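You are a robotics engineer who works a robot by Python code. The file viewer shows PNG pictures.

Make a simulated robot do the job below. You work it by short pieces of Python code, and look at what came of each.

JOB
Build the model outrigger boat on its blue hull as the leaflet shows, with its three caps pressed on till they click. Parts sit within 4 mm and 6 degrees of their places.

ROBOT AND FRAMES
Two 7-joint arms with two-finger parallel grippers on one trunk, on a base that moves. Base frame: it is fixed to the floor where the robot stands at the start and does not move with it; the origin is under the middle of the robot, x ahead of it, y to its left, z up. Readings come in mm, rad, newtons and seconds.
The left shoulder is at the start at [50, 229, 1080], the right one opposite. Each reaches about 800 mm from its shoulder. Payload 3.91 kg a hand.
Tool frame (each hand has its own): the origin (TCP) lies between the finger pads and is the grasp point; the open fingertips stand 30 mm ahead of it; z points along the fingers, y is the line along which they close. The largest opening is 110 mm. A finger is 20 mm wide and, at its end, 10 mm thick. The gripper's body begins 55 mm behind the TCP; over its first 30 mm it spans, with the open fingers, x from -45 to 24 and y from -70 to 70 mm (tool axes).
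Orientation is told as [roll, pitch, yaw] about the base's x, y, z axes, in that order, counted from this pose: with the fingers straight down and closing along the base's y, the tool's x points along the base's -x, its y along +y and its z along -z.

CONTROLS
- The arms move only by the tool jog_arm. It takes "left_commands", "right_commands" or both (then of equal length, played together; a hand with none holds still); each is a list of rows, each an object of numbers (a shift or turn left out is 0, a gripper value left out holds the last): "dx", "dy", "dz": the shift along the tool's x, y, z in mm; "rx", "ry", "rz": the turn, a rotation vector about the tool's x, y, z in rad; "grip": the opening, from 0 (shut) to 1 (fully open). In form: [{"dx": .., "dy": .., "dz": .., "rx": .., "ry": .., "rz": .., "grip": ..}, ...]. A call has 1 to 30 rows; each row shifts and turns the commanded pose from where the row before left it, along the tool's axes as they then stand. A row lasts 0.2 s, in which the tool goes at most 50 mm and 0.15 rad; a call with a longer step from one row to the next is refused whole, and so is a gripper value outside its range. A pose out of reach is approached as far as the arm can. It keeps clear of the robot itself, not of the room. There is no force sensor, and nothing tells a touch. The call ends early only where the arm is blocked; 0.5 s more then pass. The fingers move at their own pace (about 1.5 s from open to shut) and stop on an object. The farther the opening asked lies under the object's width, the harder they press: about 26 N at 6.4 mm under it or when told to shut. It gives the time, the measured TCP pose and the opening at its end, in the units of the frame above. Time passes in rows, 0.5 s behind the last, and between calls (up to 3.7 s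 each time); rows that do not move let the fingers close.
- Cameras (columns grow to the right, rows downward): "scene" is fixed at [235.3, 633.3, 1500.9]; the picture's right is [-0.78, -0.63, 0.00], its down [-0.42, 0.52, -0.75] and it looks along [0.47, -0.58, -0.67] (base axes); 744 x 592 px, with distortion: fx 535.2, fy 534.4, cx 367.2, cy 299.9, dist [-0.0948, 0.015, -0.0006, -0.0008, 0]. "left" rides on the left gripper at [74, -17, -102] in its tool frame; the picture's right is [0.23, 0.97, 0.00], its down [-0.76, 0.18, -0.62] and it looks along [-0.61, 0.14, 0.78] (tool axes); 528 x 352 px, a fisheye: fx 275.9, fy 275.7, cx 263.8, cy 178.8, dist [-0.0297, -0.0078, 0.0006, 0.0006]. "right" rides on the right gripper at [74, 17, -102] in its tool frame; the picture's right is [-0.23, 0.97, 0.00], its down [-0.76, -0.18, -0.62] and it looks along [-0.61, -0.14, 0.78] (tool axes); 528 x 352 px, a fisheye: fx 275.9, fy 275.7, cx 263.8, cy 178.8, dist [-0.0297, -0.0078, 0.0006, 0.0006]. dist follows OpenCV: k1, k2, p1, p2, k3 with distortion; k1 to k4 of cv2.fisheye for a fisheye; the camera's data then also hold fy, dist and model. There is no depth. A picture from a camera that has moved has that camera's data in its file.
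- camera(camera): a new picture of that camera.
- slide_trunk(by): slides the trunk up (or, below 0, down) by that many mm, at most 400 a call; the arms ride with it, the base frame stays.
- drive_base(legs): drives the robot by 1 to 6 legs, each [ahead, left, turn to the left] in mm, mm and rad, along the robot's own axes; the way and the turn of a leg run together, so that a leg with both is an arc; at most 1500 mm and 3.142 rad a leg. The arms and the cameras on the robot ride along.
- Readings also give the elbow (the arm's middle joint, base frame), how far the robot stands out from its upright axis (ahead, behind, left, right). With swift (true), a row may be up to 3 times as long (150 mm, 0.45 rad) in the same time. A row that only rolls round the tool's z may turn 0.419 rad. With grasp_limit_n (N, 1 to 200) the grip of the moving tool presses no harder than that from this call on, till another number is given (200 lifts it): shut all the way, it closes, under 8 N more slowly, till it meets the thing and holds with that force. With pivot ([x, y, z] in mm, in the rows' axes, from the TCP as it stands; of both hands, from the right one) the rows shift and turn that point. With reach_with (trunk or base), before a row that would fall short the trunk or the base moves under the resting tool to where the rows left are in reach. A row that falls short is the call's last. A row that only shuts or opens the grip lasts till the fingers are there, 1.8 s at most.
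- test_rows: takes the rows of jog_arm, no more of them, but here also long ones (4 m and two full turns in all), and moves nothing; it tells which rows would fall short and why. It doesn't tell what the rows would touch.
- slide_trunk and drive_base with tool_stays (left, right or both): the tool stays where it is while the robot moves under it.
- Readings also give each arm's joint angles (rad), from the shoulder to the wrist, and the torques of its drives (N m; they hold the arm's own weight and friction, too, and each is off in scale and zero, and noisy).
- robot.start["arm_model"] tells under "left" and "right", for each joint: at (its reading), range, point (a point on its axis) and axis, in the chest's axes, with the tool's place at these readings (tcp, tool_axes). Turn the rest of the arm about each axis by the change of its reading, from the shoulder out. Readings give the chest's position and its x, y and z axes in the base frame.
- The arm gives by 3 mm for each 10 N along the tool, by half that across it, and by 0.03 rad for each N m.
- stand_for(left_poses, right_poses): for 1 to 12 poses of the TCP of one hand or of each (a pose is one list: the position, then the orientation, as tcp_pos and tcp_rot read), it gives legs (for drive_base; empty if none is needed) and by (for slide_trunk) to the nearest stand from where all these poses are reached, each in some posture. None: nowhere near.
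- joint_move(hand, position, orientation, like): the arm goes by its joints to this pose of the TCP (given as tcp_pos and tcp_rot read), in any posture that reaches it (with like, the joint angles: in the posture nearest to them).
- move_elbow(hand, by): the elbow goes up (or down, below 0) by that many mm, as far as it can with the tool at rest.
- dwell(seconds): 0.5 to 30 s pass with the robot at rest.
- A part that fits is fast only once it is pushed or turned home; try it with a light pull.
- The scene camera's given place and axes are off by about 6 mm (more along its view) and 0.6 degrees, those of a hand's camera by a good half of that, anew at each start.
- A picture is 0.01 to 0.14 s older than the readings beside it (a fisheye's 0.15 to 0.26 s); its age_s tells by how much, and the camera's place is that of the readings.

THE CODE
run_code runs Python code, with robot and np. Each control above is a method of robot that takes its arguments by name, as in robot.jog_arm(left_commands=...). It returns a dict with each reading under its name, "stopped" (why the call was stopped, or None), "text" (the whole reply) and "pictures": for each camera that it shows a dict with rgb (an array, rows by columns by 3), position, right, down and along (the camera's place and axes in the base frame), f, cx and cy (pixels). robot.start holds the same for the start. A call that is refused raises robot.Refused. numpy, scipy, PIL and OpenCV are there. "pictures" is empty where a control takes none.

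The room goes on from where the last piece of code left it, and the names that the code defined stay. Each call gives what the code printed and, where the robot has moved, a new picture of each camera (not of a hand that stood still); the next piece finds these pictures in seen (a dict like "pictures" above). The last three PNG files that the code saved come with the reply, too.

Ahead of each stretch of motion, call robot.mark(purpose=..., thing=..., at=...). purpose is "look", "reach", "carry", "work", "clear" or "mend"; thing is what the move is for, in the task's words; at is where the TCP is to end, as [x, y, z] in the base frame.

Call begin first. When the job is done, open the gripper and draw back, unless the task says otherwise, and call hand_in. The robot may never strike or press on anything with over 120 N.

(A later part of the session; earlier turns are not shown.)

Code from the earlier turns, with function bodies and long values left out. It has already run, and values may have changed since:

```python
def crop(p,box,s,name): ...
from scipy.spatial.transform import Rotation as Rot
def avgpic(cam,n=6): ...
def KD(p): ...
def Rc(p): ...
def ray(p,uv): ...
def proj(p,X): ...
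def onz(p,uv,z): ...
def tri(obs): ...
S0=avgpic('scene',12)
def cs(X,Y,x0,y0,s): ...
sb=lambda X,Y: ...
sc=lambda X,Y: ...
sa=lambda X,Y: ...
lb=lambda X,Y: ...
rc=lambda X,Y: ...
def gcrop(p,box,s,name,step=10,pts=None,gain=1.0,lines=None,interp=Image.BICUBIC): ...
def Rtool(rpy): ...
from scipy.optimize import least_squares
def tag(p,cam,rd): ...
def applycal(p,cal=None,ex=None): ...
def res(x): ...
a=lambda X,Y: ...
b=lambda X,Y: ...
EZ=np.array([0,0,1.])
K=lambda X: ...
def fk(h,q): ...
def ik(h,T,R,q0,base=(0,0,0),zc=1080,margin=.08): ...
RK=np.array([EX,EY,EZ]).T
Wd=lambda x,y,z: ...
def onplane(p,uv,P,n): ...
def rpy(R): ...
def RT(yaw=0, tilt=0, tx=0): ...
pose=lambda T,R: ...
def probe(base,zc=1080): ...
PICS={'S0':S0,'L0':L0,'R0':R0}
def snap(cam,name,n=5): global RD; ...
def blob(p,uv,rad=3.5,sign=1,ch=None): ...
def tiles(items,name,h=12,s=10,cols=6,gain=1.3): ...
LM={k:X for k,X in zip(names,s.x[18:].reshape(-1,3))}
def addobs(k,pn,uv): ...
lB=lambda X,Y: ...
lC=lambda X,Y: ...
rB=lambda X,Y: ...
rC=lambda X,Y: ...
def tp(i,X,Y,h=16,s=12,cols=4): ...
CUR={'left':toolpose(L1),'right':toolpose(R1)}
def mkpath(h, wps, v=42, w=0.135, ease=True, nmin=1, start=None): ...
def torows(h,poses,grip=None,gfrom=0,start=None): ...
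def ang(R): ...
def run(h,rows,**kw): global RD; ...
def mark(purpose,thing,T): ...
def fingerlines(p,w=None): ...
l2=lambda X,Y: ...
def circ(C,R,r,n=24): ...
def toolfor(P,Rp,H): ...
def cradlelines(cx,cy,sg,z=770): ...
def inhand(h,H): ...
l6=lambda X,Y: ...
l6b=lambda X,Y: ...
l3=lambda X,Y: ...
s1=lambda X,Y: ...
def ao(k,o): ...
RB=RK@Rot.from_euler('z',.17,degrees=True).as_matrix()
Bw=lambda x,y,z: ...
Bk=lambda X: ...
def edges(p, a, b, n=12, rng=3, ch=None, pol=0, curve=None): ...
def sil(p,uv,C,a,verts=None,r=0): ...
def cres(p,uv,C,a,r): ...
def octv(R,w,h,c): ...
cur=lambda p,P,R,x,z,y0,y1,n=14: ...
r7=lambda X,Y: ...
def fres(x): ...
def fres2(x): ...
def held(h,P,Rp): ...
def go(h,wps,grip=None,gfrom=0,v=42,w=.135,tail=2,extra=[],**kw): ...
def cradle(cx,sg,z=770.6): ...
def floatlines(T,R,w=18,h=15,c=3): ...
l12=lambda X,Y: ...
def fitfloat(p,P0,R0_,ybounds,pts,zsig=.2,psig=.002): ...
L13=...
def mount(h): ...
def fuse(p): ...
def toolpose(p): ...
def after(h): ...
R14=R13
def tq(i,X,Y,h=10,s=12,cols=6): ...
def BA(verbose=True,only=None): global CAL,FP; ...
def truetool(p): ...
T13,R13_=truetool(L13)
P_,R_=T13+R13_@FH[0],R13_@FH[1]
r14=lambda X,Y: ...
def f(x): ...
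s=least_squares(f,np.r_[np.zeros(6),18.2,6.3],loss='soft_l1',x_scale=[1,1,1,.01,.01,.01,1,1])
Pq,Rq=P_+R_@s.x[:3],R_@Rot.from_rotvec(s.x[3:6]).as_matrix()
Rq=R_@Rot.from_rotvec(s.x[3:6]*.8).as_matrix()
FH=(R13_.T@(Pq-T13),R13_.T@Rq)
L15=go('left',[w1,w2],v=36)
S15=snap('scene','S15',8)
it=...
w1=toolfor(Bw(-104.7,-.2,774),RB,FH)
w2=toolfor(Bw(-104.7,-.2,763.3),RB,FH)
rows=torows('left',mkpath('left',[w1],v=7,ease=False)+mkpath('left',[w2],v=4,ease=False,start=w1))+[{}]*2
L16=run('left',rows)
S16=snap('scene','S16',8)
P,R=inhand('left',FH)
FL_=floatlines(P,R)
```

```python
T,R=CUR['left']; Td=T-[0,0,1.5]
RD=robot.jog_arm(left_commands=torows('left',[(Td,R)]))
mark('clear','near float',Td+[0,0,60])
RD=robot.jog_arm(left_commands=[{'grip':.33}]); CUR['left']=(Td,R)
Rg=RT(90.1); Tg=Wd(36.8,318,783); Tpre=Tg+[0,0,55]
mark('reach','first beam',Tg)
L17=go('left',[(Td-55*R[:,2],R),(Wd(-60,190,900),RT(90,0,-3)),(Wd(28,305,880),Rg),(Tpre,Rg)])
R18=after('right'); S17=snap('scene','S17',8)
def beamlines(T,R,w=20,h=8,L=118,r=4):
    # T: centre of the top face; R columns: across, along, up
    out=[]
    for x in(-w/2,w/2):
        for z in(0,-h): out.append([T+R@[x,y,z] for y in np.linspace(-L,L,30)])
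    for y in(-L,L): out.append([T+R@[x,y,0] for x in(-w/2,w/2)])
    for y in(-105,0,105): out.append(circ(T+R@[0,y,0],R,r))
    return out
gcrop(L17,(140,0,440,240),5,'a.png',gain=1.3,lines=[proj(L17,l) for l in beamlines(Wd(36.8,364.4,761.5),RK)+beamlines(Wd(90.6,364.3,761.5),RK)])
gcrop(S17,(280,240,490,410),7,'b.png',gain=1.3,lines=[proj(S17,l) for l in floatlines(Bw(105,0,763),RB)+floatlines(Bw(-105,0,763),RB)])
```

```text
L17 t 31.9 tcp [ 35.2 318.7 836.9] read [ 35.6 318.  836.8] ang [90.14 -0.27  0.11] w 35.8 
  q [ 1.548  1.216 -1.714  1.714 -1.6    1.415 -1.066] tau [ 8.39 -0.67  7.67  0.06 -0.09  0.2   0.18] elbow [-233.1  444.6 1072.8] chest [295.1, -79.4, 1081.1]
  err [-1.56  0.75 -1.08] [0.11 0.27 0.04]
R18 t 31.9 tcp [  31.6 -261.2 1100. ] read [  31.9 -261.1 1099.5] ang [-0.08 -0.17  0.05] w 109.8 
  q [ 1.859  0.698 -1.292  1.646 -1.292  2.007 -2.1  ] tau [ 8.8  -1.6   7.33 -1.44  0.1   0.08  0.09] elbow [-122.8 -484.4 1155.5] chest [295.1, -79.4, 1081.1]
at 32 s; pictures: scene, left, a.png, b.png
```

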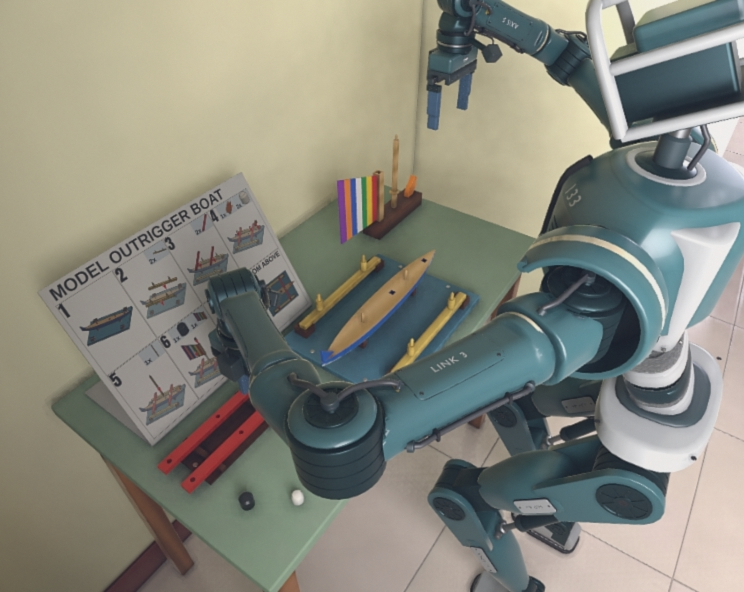

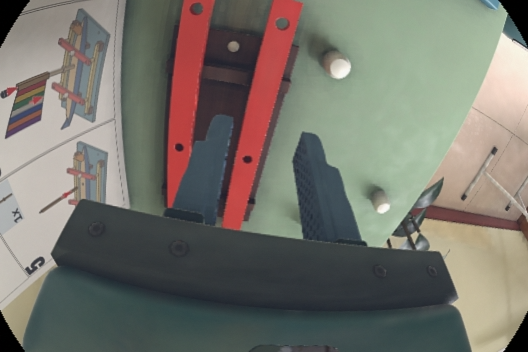

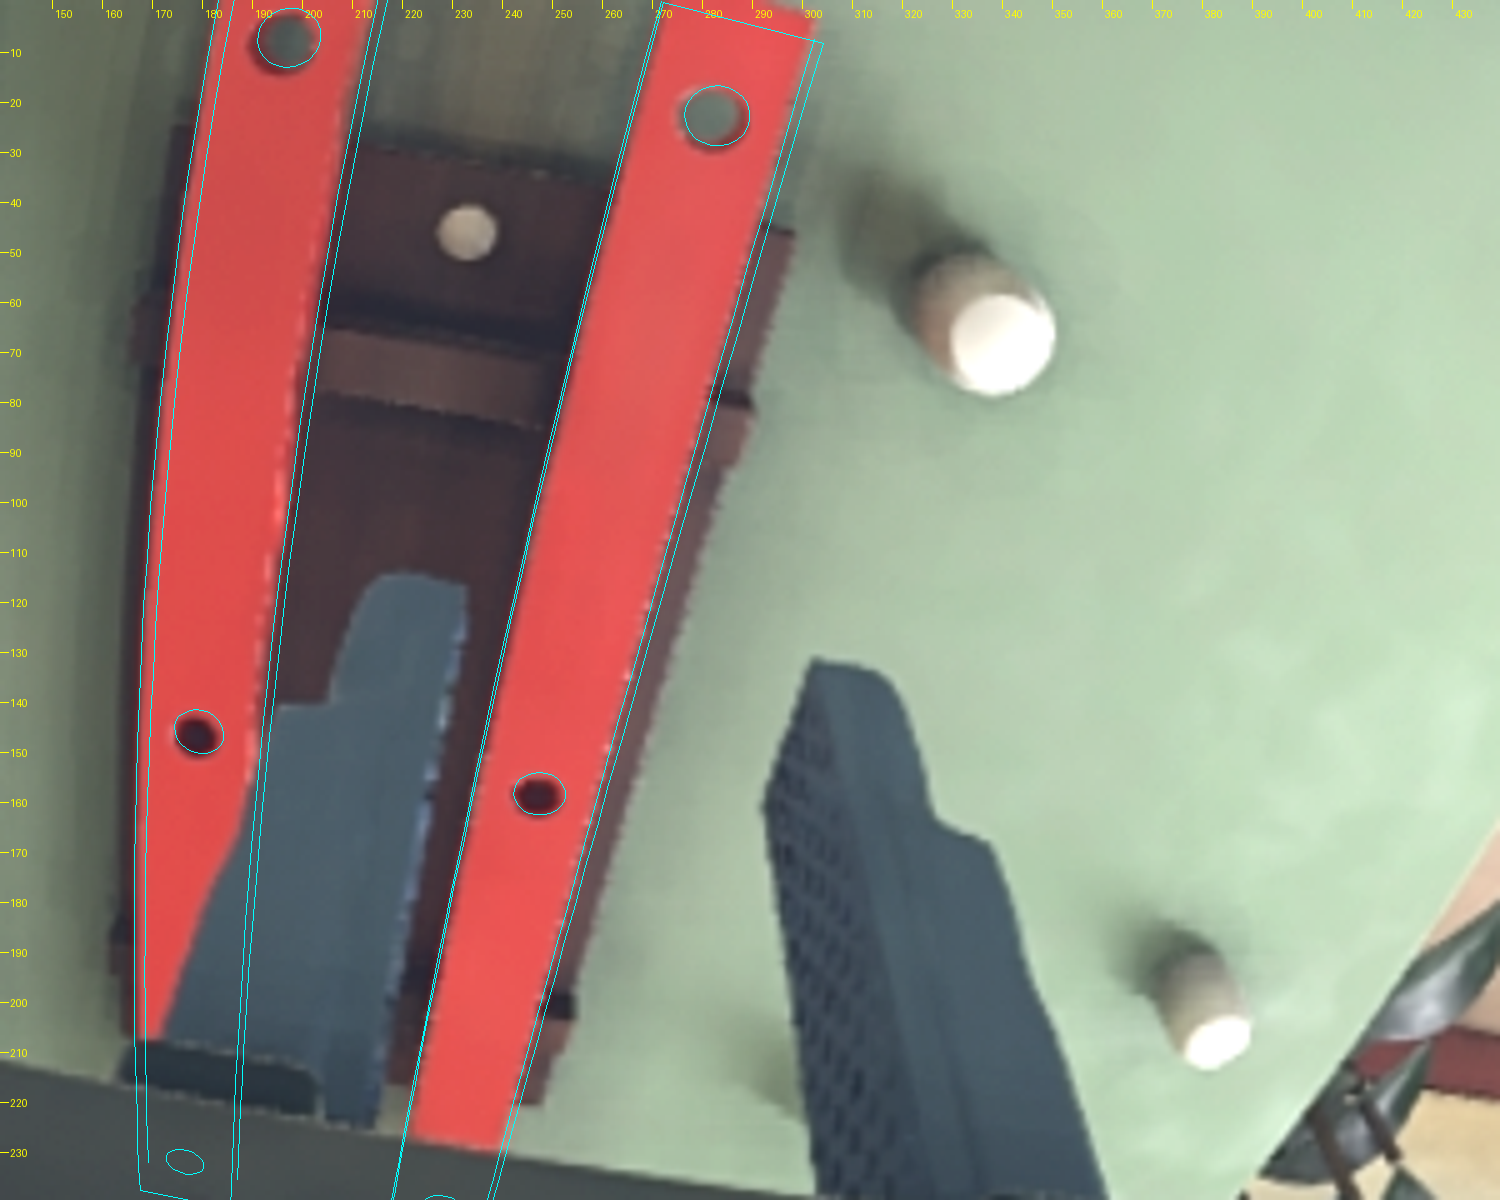

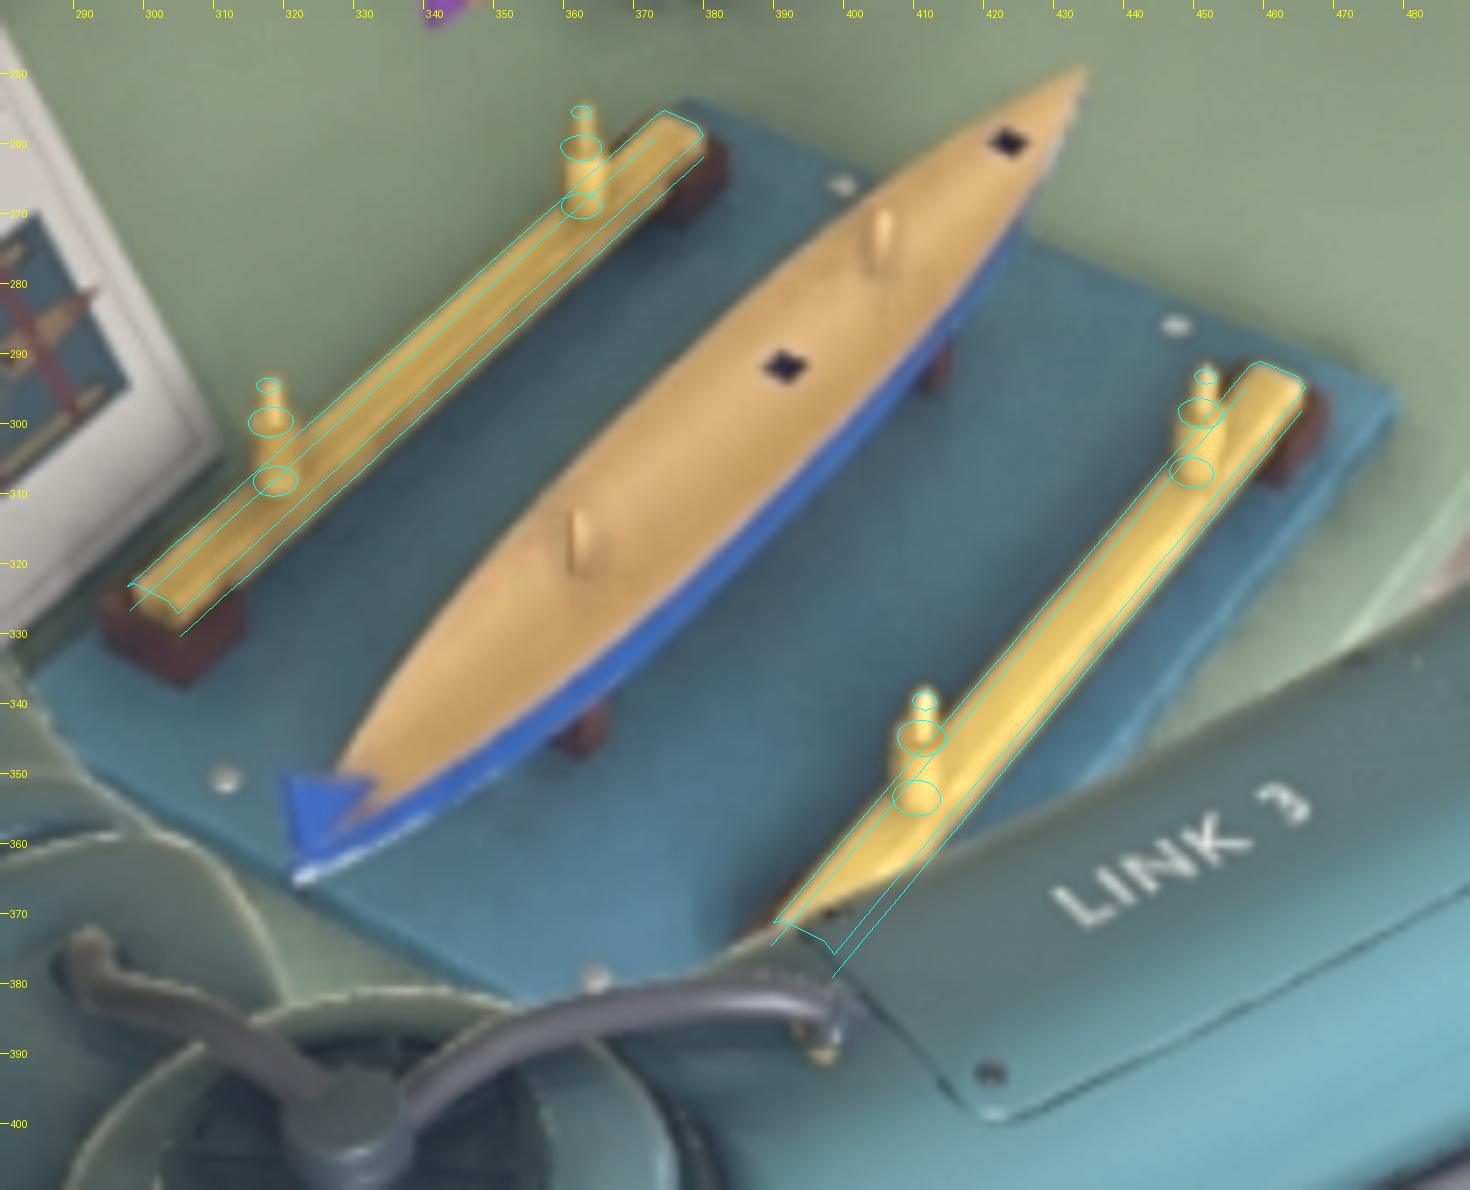

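```python
gcrop(S0,(170,420,250,500),14,'a.png',gain=1.7,step=5,lines=[proj(S0,l) for l in beamlines(Wd(36.7,364.4,761.5),RK,L=121)])
gcrop(R14,(495,40,528,70),25,'b.png',gain=1.2,step=5,lines=[proj(R14,l) for l in beamlines(Wd(90.6,364.3,761.5),RK,L=121)])
gcrop(L13,(125,140,205,225),12,'c.png',gain=1.5,step=5,lines=[proj(L13,l) for l in beamlines(Wd(90.6,364.3,761.5),RK,L=121)+beamlines(Wd(36.7,364.4,761.5),RK,L=121)])
l17=lambda X,Y:cs(X,Y,140,0,5)
for z in(750,753): print(z,[K(onz(L17,l17(*x),z)) for x in((757,412),(735,470),(330,330),(318,395))])
```

```text
750 [array([ 19.3, 300.7, 750. ]), array([ 19.9, 310.2, 750. ]), array([ 80.3, 301.3, 750. ]), array([ 80.5, 311.4, 750. ])]
753 [array([ 19.9, 299.8, 753. ]), array([ 20.5, 309.1, 753. ]), array([ 79.8, 300.4, 753. ]), array([ 80. , 310.3, 753. ])]
at 32 s; pictures: a.png, b.png, c.png
```

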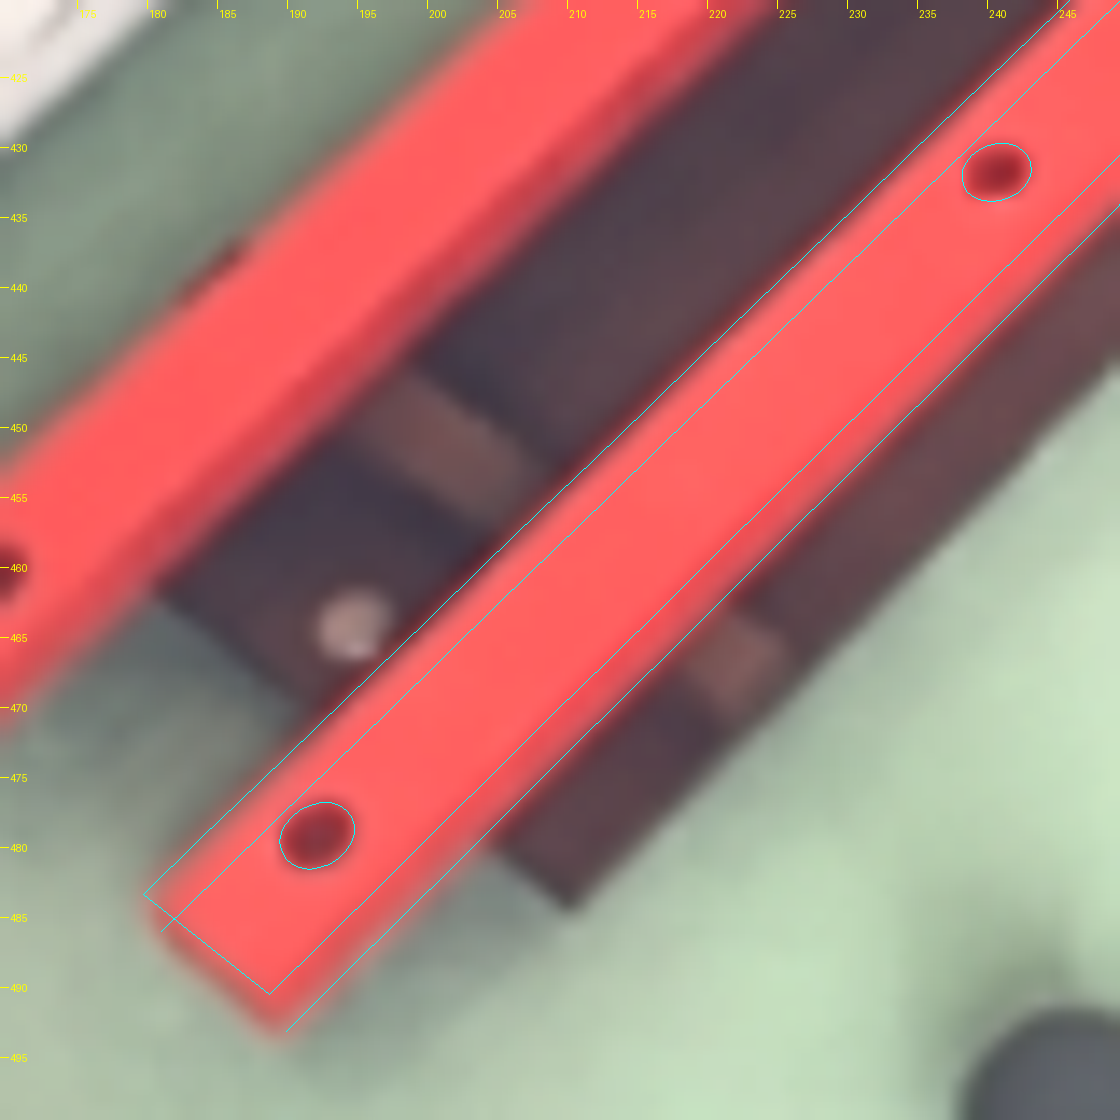

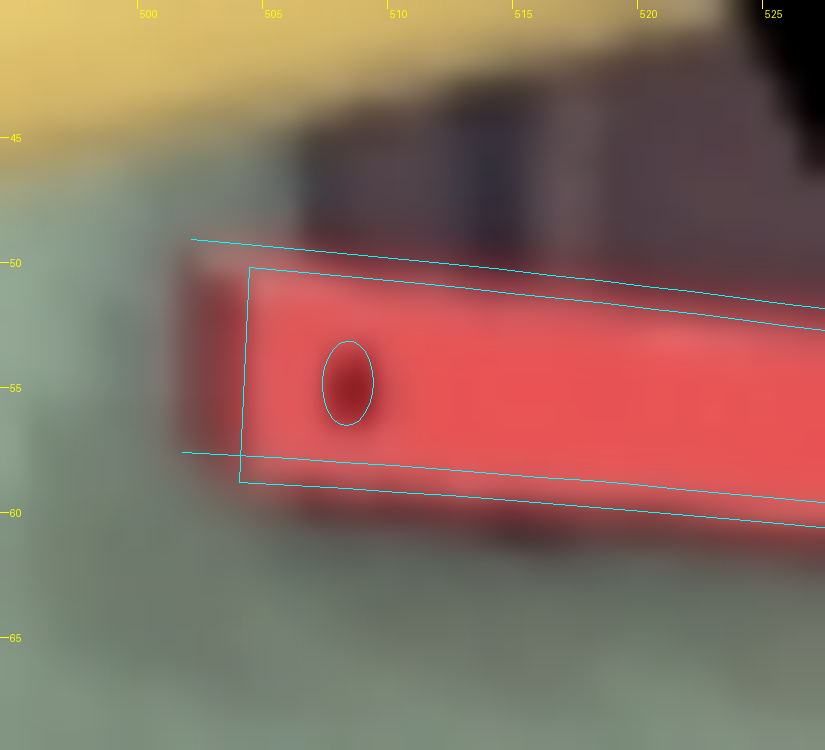

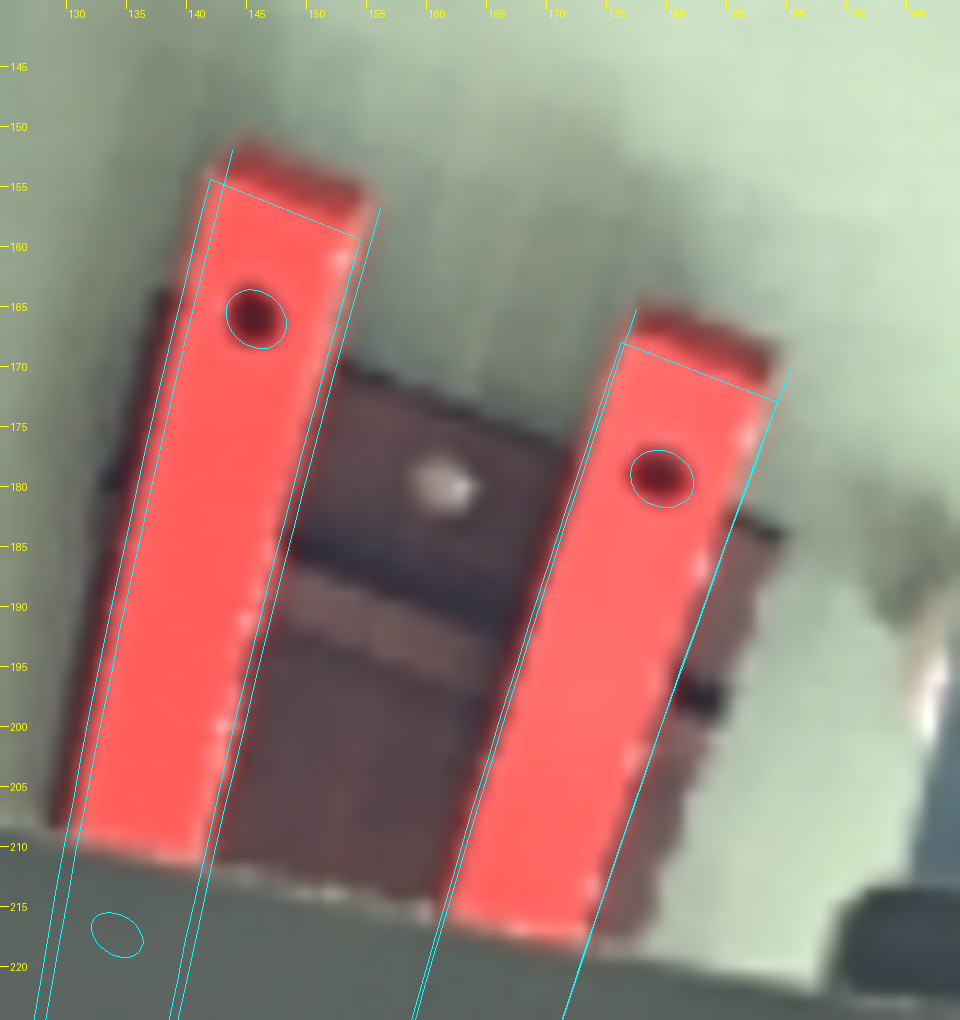

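```python
def holefit(p,C,n,r0,npts=20,rng=2):
    # centre of a round hole's top rim
    uv=edges(p,0,0,curve=proj(p,circ(C,n,r0,npts+1)),rng=rng,ch=np.array([1,-.5,-.5]))[1:-1]
    X=(onplane(p,uv,C,n[:,2])-C)@n[:,:2]
    s=least_squares(lambda x:np.linalg.norm(X-x[:2],axis=1)-x[2],[0,0,r0],loss='soft_l1',f_scale=.15)
    return C+n[:,:2]@s.x[:2],s.x[2],uv
for k,r0 in(('b1h1',4.4),('b1h2',3.6),('b2h1',4.4),('b2h2',3.6)):
    C,r,uv=holefit(L17,LM[k],RK,r0); print(k,K(C),K(LM[k]),round(r,2)); addobs(k,'L17',proj(L17,C))
Rg=RT(90.13); Tg=Wd(37.2,322,781.3)
mark('reach','first beam',Tg)
L19=go('left',[(Tg,Rg)],v=25,extra=[{},{'grip':0.}],tail=1)
for k,r0 in(('b1h1',4.4),('b1h2',3.6),('b2h2',3.6)):
    C,r,uv=holefit(L19,LM[k],RK,r0,rng=3); print(k,K(C),K(LM[k]),round(r,2))
gcrop(L19,(120,0,440,240),5,'a.png',gain=1.3,lines=[proj(L19,l) for l in beamlines(Wd(36.8,364.4,761.5),RK)+beamlines(Wd(90.6,364.3,761.5),RK)])
```

```text
b1h1 [ 37.5 259.7 761.4] [ 37.  259.3 761.4] 3.93
b1h2 [ 37.  365.1 761.5] [ 36.7 364.4 761.5] 3.36
b2h1 [ 91.2 260.2 761.5] [ 91.  259.3 761.5] 4.07
b2h2 [ 91.  365.4 761.5] [ 90.5 364.3 761.5] 3.39
L19 t 33.9 tcp [ 36.4 322.4 781.9] read [ 37.1 322.5 780.9] ang [90.57  0.35 -0.09] w 16.7 
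  q [ 1.497  1.189 -1.815  1.667 -1.632  1.258 -1.068] tau [ 8.27  0.31  7.12 -0.14 -0.07  0.14  0.13] elbow [-225.1  440.1 1064.4] chest [294.3, -79.5, 1079.6]
  err [-0.79  0.36  0.55] [-0.1  -0.35  0.44]
b1h1 [ 36.4 259.6 761.4] [ 37.  259.3 761.4] 4.23
b1h2 [ 35.6 364.8 761.5] [ 36.7 364.4 761.5] 3.06
b2h2 [ 91.  365.2 761.5] [ 90.5 364.3 761.5] 3.49
at 34 s; pictures: scene, left, a.png
```

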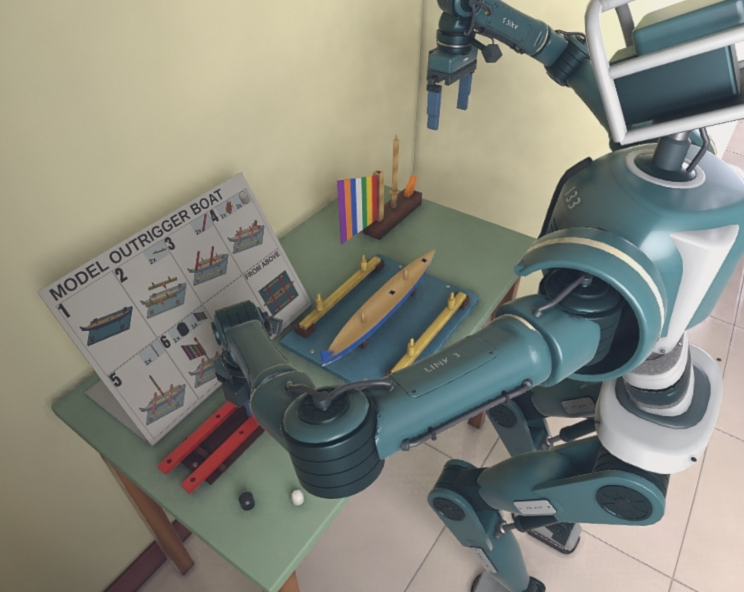

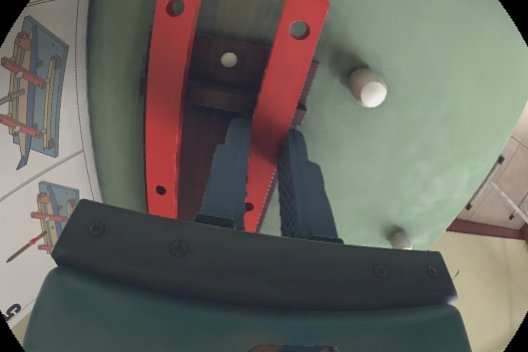

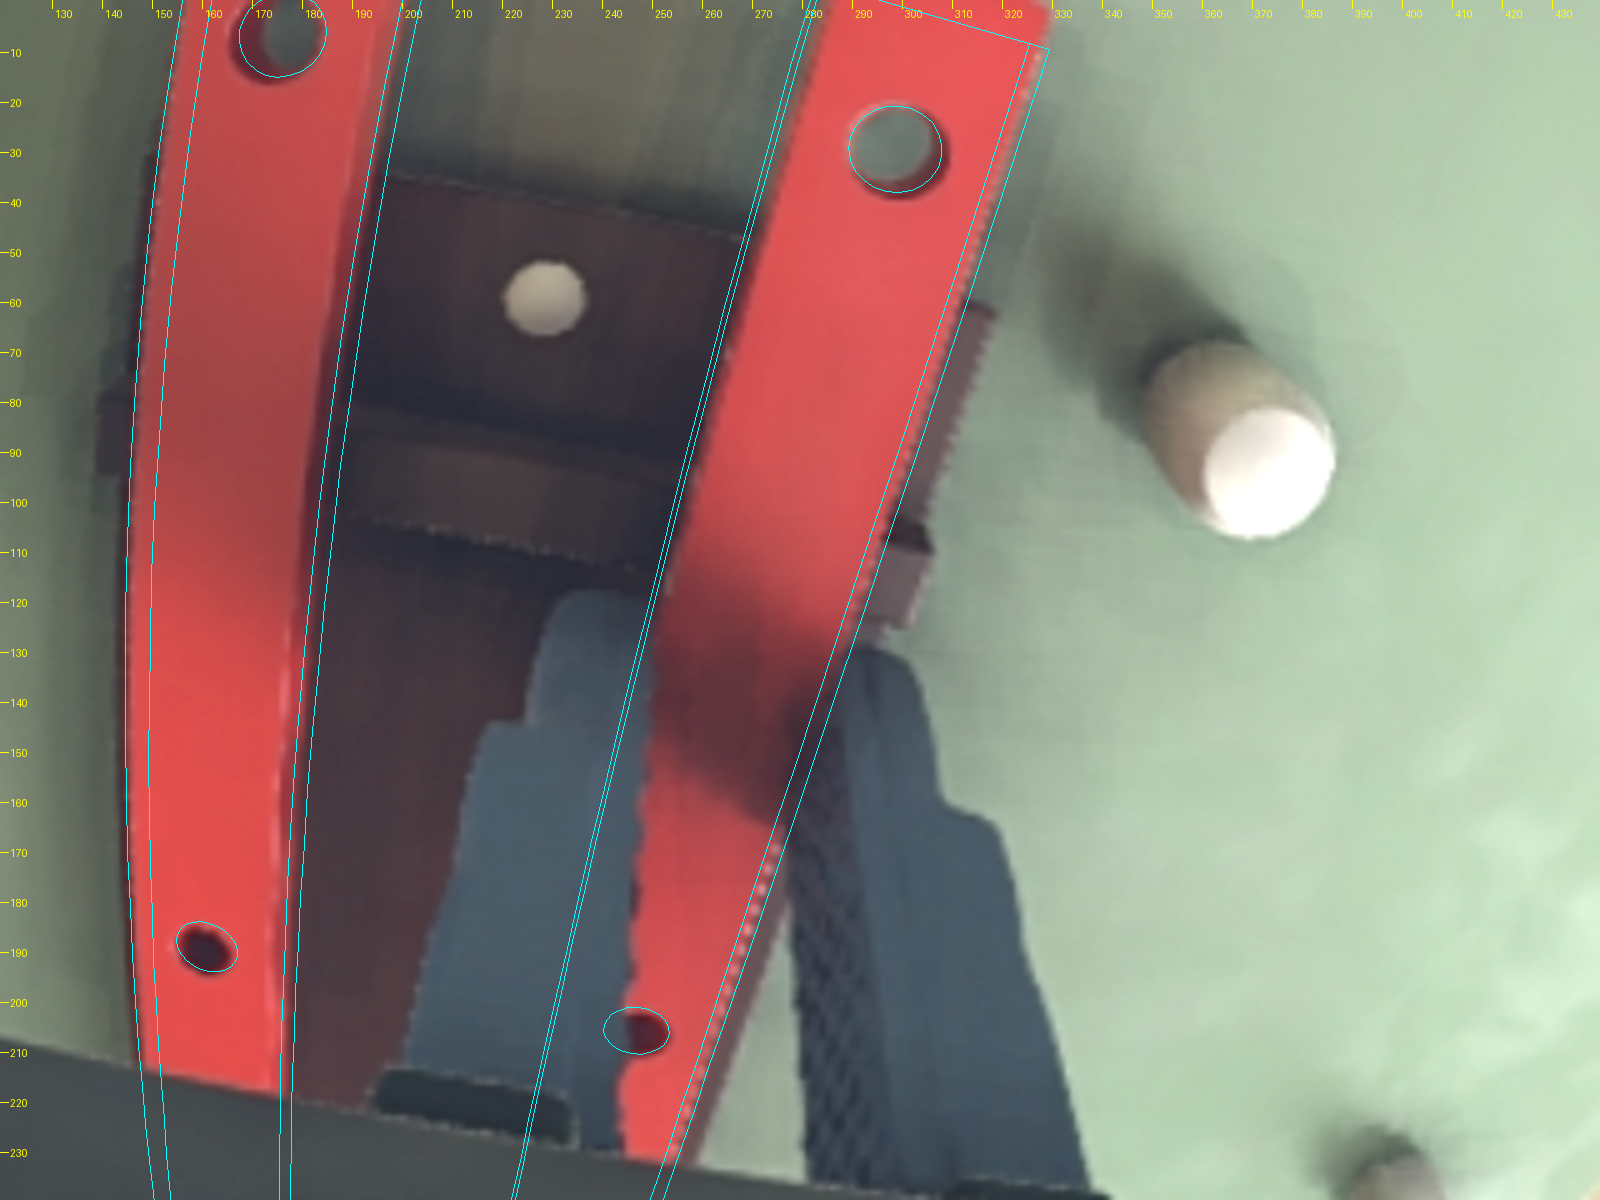

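```python
RED=np.array([1,-.5,-.5])
def fitbeam(p,P0,R0_,zsig=.1,psig=.0005,show=None):
    # P0: centre hole on top face; R0_ columns across, along, up. near end hole at along=-105
    for itn in range(2):
        e1=edges(p,0,0,curve=proj(p,circ(P0+R0_@[0,-105,0],R0_,4.25,25)),rng=1.5 if itn else 3,ch=np.array([1,0,0.]))[1:-1]
        c2=proj(p,circ(P0,R0_,3.5,25)); e2=edges(p,0,0,curve=c2,rng=1.5 if itn else 2.5,ch=np.array([1,0,0.]))[1:-1]; e2=e2[c2[1:-1,0]>247.5]
        sA=edges(p,0,0,curve=cur(p,P0,R0_,9,0,-112,-62),ch=RED,rng=2.5); sB=edges(p,0,0,curve=cur(p,P0,R0_,-9,0,-112,-62),ch=RED,rng=2.5); sC=edges(p,0,0,curve=cur(p,P0,R0_,-9,0,-18,18,8),ch=RED,rng=2.5)
        def f(x):
            R=R0_@Rot.from_rotvec(x[3:6]).as_matrix(); P=P0+R0_@x[:3]; ax=R[:,2]; V=[R@[sx*x[6]/2,0,sz*4.5] for sx in(-1,1) for sz in(-1,1)]
            return np.r_[cres(p,e1,P+R@[0,-105,0],ax,x[7])/.2,cres(p,e2,P,ax,3.5)/.25,sil(p,np.r_[sA,sB,sC],P-4.5*ax,R[:,1],V)/.3,x[2]/zsig,x[3]/psig,x[4]/.003]
        s=least_squares(f,np.r_[np.zeros(6),18,4.25],loss='cauchy',x_scale=[1,1,1,.01,.01,.01,1,1])
        P0,R0_=P0+R0_@s.x[:3],R0_@Rot.from_rotvec(s.x[3:6]).as_matrix()
        print(s.x[:3].round(2),np.degrees(s.x[3:6]).round(2),s.x[6:].round(2),np.abs(s.fun).mean().round(2))
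    if show: gcrop(p,(220,0,350,240),6,show,gain=1.2,pts=np.r_[e1,e2,sA,sB,sC],lines=[proj(p,l) for l in beamlines(P0,R0_,w=18,h=9,L=121)])
    return P0,R0_
Pb,Rb_=fitbeam(L19,Wd(35.9,364.7,761.5),RK@Rot.from_euler('z',.4,degrees=True).as_matrix(),show='a.png')
BH=held('left',Pb,Rb_); print(BH[0],BH[1].round(4))
RBM=RB@Rot.from_euler('z',-90,degrees=True).as_matrix()
wh=toolfor(Bw(0,-75,839),RBM,BH); print(K(wh[0]),ang(wh[1]))
T,R=CUR['left']
wps=[(T+[0,0,60],R),(Wd(0,220,905),RT(62)),(Wd(-42,30,905),RT(10)),(wh[0]+[0,0,22],wh[1]),wh]
print(robot.test_rows(left_commands=torows('left',mkpath('left',wps)))['text'])
```

```text
[ 0.35 -0.08  0.31] [ 0.   -0.   -0.32] [17.61  4.3 ] 0.32
[ 0.   -0.01  0.03] [ 0. -0.  0.] [17.6  4.3] 0.3
[-42.2861  -0.1411  19.944 ] [[ 0.0085 -1.      0.0017]
 [-0.9999 -0.0085 -0.0061]
 [ 0.0061 -0.0017 -1.    ]]
[-42.5 -75.7 859. ] [ 0.6592 -0.0948 -0.3479]
every row is in reach
at 34 s; pictures: scene, a.png
```

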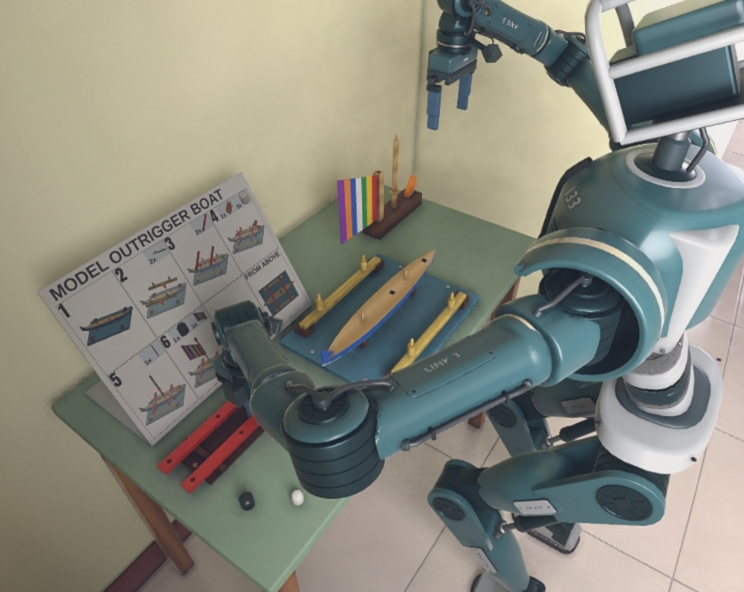

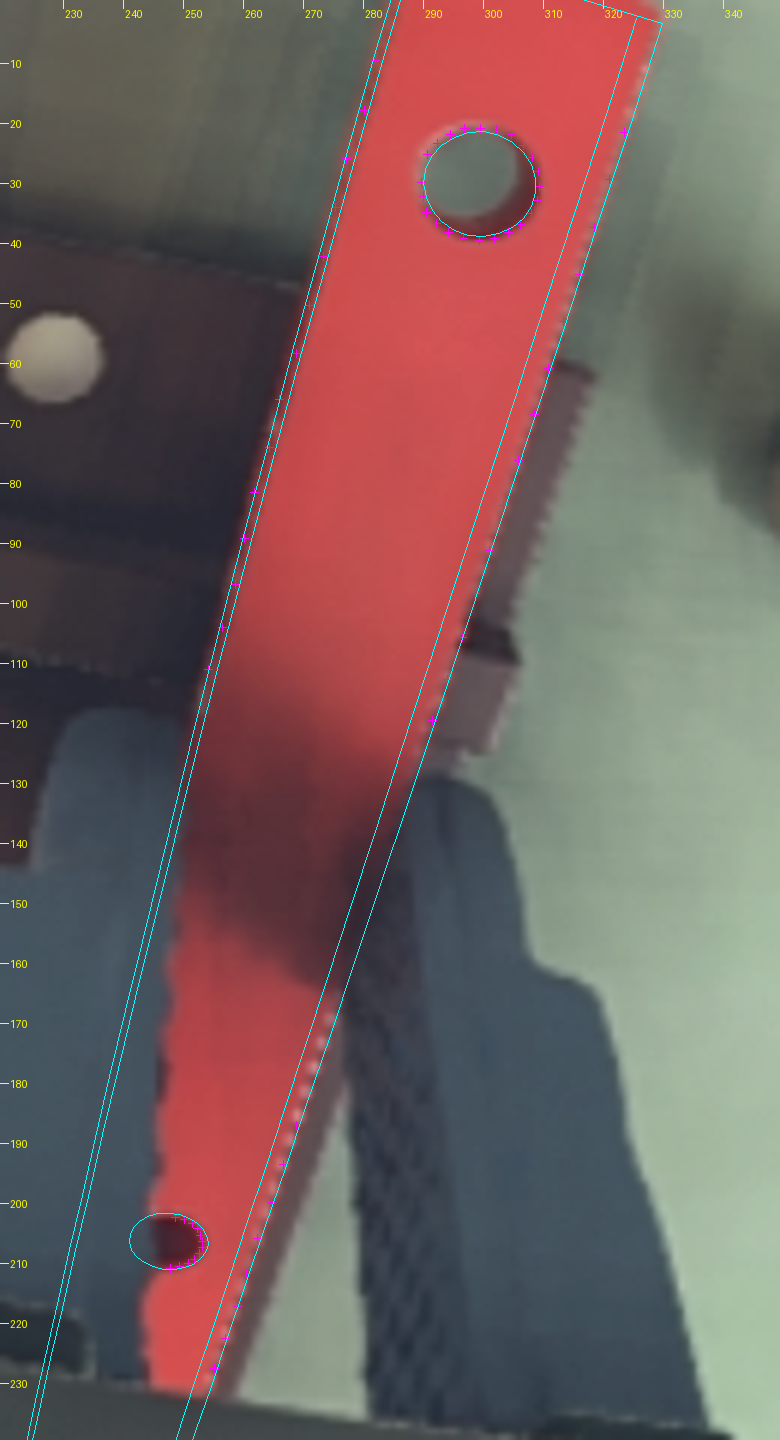

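```python
mark('carry','first beam',wh[0]-[0,0,29])
L20=go('left',wps); R21=after('right'); S20=snap('scene','S20',8)
Pb,Rb_=fitbeam(L20,*inhand('left',BH),zsig=.3,psig=.003)
BL=beamlines(Pb,Rb_,w=18,h=9,L=121)
def sq(C,R,a): return [C+R@[x*a/2,y*a/2,0] for x,y in((-1,-1),(1,-1),(1,1),(-1,1),(-1,-1))]
def hull(): return [sq(Bw(0,-25,801.3),RB,11),sq(Bw(0,-150,801.5),RB,11)]+[circ(Bw(0,y,z),RB,3) for y in(-75,75) for z in(801.3,821)]
FLS=floatlines(Bw(105,0,763),RB)+floatlines(Bw(-105,0,763),RB)
gcrop(L20,(0,0,528,260),3,'a.png',gain=1.2,step=20,lines=[proj(L20,l) for l in BL+hull()+FLS])
gcrop(R21,(320,0,440,100),11,'b.png',gain=1.2,lines=[proj(R21,l) for l in BL+hull()+FLS[:12]])
```

```text
L20 t 37.8 tcp [-44.5 -77.4 859.3] read [-44.4 -76.7 859.4] ang [ 0.68 -0.42 -0.54] w 16.7 
  q [ 1.6    0.272 -1.691  1.869 -1.569  1.447 -1.536] tau [10.97  0.34  7.62 -0.02 -0.04  0.19  0.12] elbow [ -52.7  222.9 1082.7] chest [294.2, -79.2, 1078.1]
  err [-2.05 -1.67  0.32] [-0.19  0.33  0.02]
R21 t 37.8 tcp [  31.5 -261.1 1100.1] read [  31.8 -261.  1099.6] ang [-0.08 -0.11  0.05] w 109.8 
  q [ 1.866  0.693 -1.288  1.635 -1.288  2.016 -2.101] tau [ 8.62 -0.77  7.21 -1.28  0.11  0.02  0.11] elbow [-122.1 -479.9 1154.7] chest [294.2, -79.2, 1078.1]
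[ 0.17 -0.21  0.21] [ 0.01 -0.03  0.  ] [17.84  4.26] 0.5
[ 0.02 -0.05  0.08] [ 0.   -0.05 -0.  ] [17.86  4.28] 0.38
at 38 s; pictures: scene, left, a.png, b.png
```

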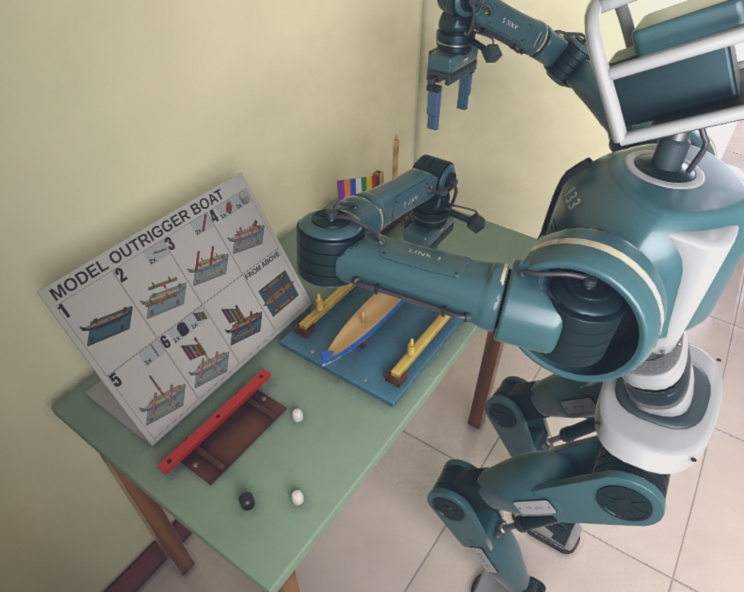

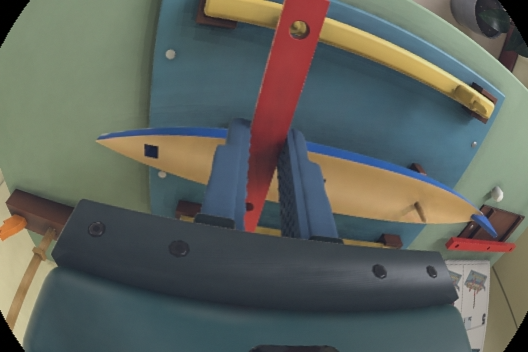

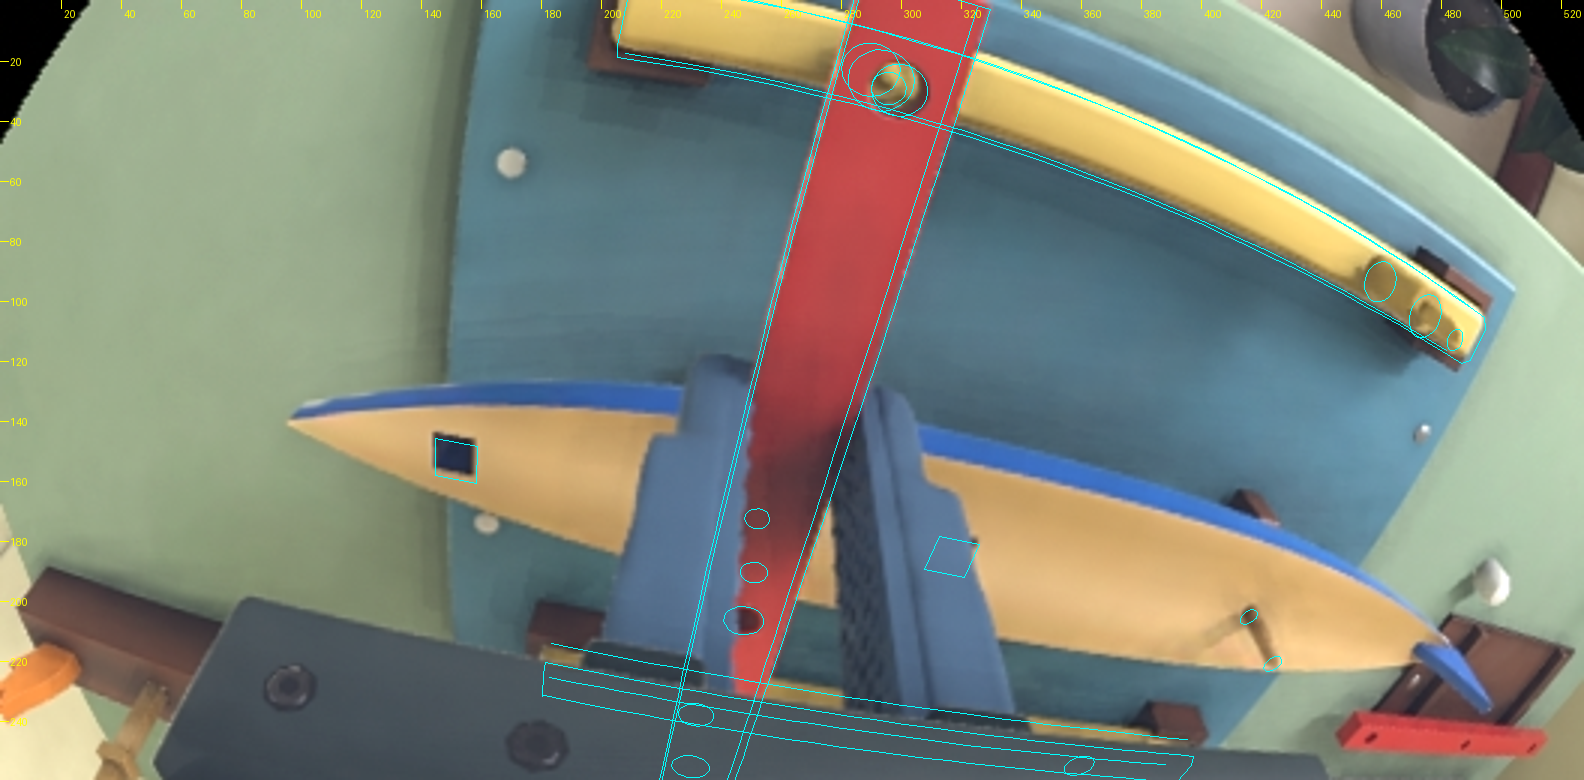

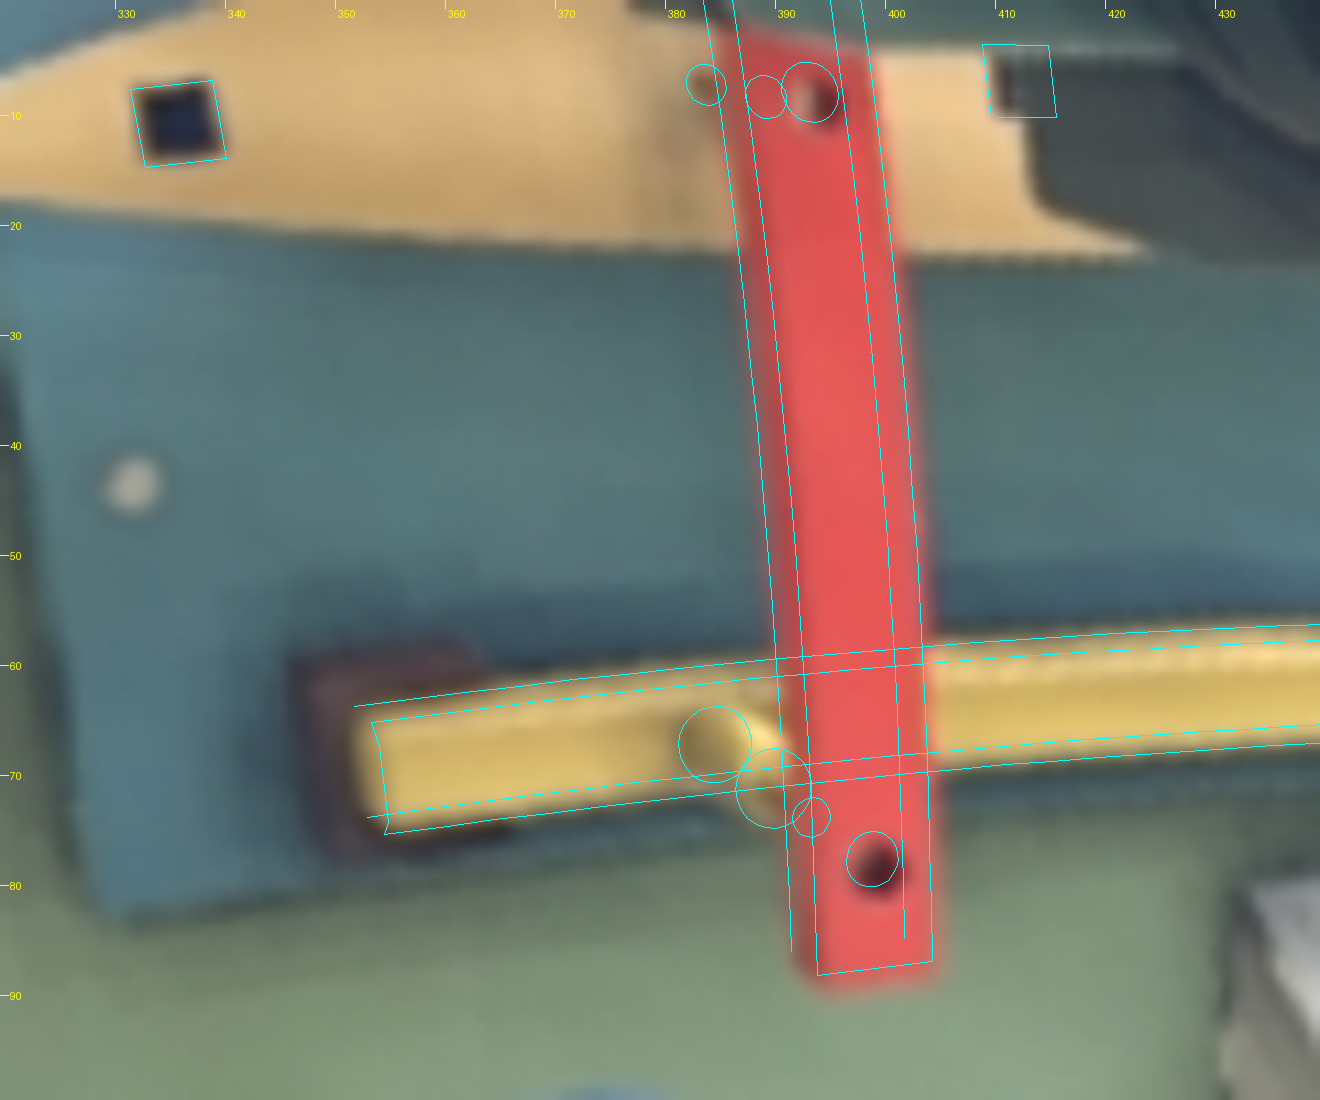

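```python
def sqfit(p,C,R,a,rng=2.5,sides=range(4),ch=np.array([1,1,0.])):
    for itn in range(2):
        c=sq(C,R,a); obs=[]
        for i in sides:
            pts=proj(p,[c[i]+(c[i+1]-c[i])*t for t in np.linspace(.25,.75,5)]); uv=edges(p,0,0,curve=pts,rng=rng,ch=ch); X=(onplane(p,uv,C,R[:,2])-C)@R[:,:2]; obs.append((i,X))
        N=np.array([[0,-1],[1,0],[0,1],[-1,0.]])
        s=least_squares(lambda x:np.r_[np.concatenate([(X-x[:2])@N[i]-x[2]/2 for i,X in obs]),.01*(x[2]-a)],[0,0,a],loss='soft_l1',f_scale=.15)
        C=C+R[:,:2]@s.x[:2]; a=s.x[2]
    return C,a
def discfit(p,C,r0,rng=2):
    # outline centre of a small dome, in pixels
    d=C-p['position']; d/=np.linalg.norm(d); c=proj(p,circ(C,RK,r0,21)); uv=edges(p,0,0,curve=c,rng=rng,ch=np.array([1,0,0.]))[1:-1]
    X=(onplane(p,uv,C,EZ)-C)[:,:2]; s=least_squares(lambda x:np.linalg.norm(X-x[:2],axis=1)-x[2],[0,0,r0],loss='soft_l1',f_scale=.15)
    return proj(p,C+np.r_[s.x[:2],0]),s.x[2]
for pn,k in[('L20','bowhole'),('R21','bowhole'),('R14','bowhole'),('R14','masthole'),('L6','masthole'),('S17','bowhole'),('S17','masthole'),('R0','bowhole'),('L0','bowhole')]:
    C,a_=sqfit(PICS[pn],LM[k],RB,10.6,rng=2.5 if pn[0]!='S' else 1.2); print(pn,k,Bk(C),round(a_,2)); addobs(k,pn,proj(PICS[pn],C))
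it=[]
for pn,k in[('L20','scrD'),('L20','scrC'),('L20','scrA'),('R21','scrC'),('L15','scrA'),('L13','scrB')]:
    uv,r=discfit(PICS[pn],LM[k],3.7); addobs(k,pn,uv); it.append((pn+k+' %.1f'%r,PICS[pn],[uv,proj(PICS[pn],LM[k])]))
for k in('pegS','b2h1','b2h2','b2h3','cornNL','cNLin_f'): it.append((k,L20,proj(L20,LM[k])))
tiles(it,'a.png',h=10,s=12,cols=6)
gcrop(L20,(270,0,330,55),18,'b.png',gain=1.4,step=5,lines=[proj(L20,l) for l in FLS+BL])
gcrop(L20,(440,70,510,135),15,'c.png',gain=1.4,step=5,lines=[proj(L20,l) for l in FLS])
```

```text
L20 bowhole [  -2.25 -150.49  802.07] 10.76
R21 bowhole [  -0.31 -150.28  802.07] 10.15
R14 bowhole [  -0.38 -150.48  802.07] 10.08
R14 masthole [ -0.09 -24.81 801.34] 10.15
L6 masthole [ -0.03 -24.94 801.34] 10.81
S17 bowhole [  -0.62 -148.8   802.07] 10.04
S17 masthole [ -0.04 -24.66 801.34] 10.03
R0 bowhole [  -0.17 -150.11  802.07] 9.69
L0 bowhole [  -0.88 -150.17  802.07] 10.17
at 38 s; pictures: a.png, b.png, c.png
```

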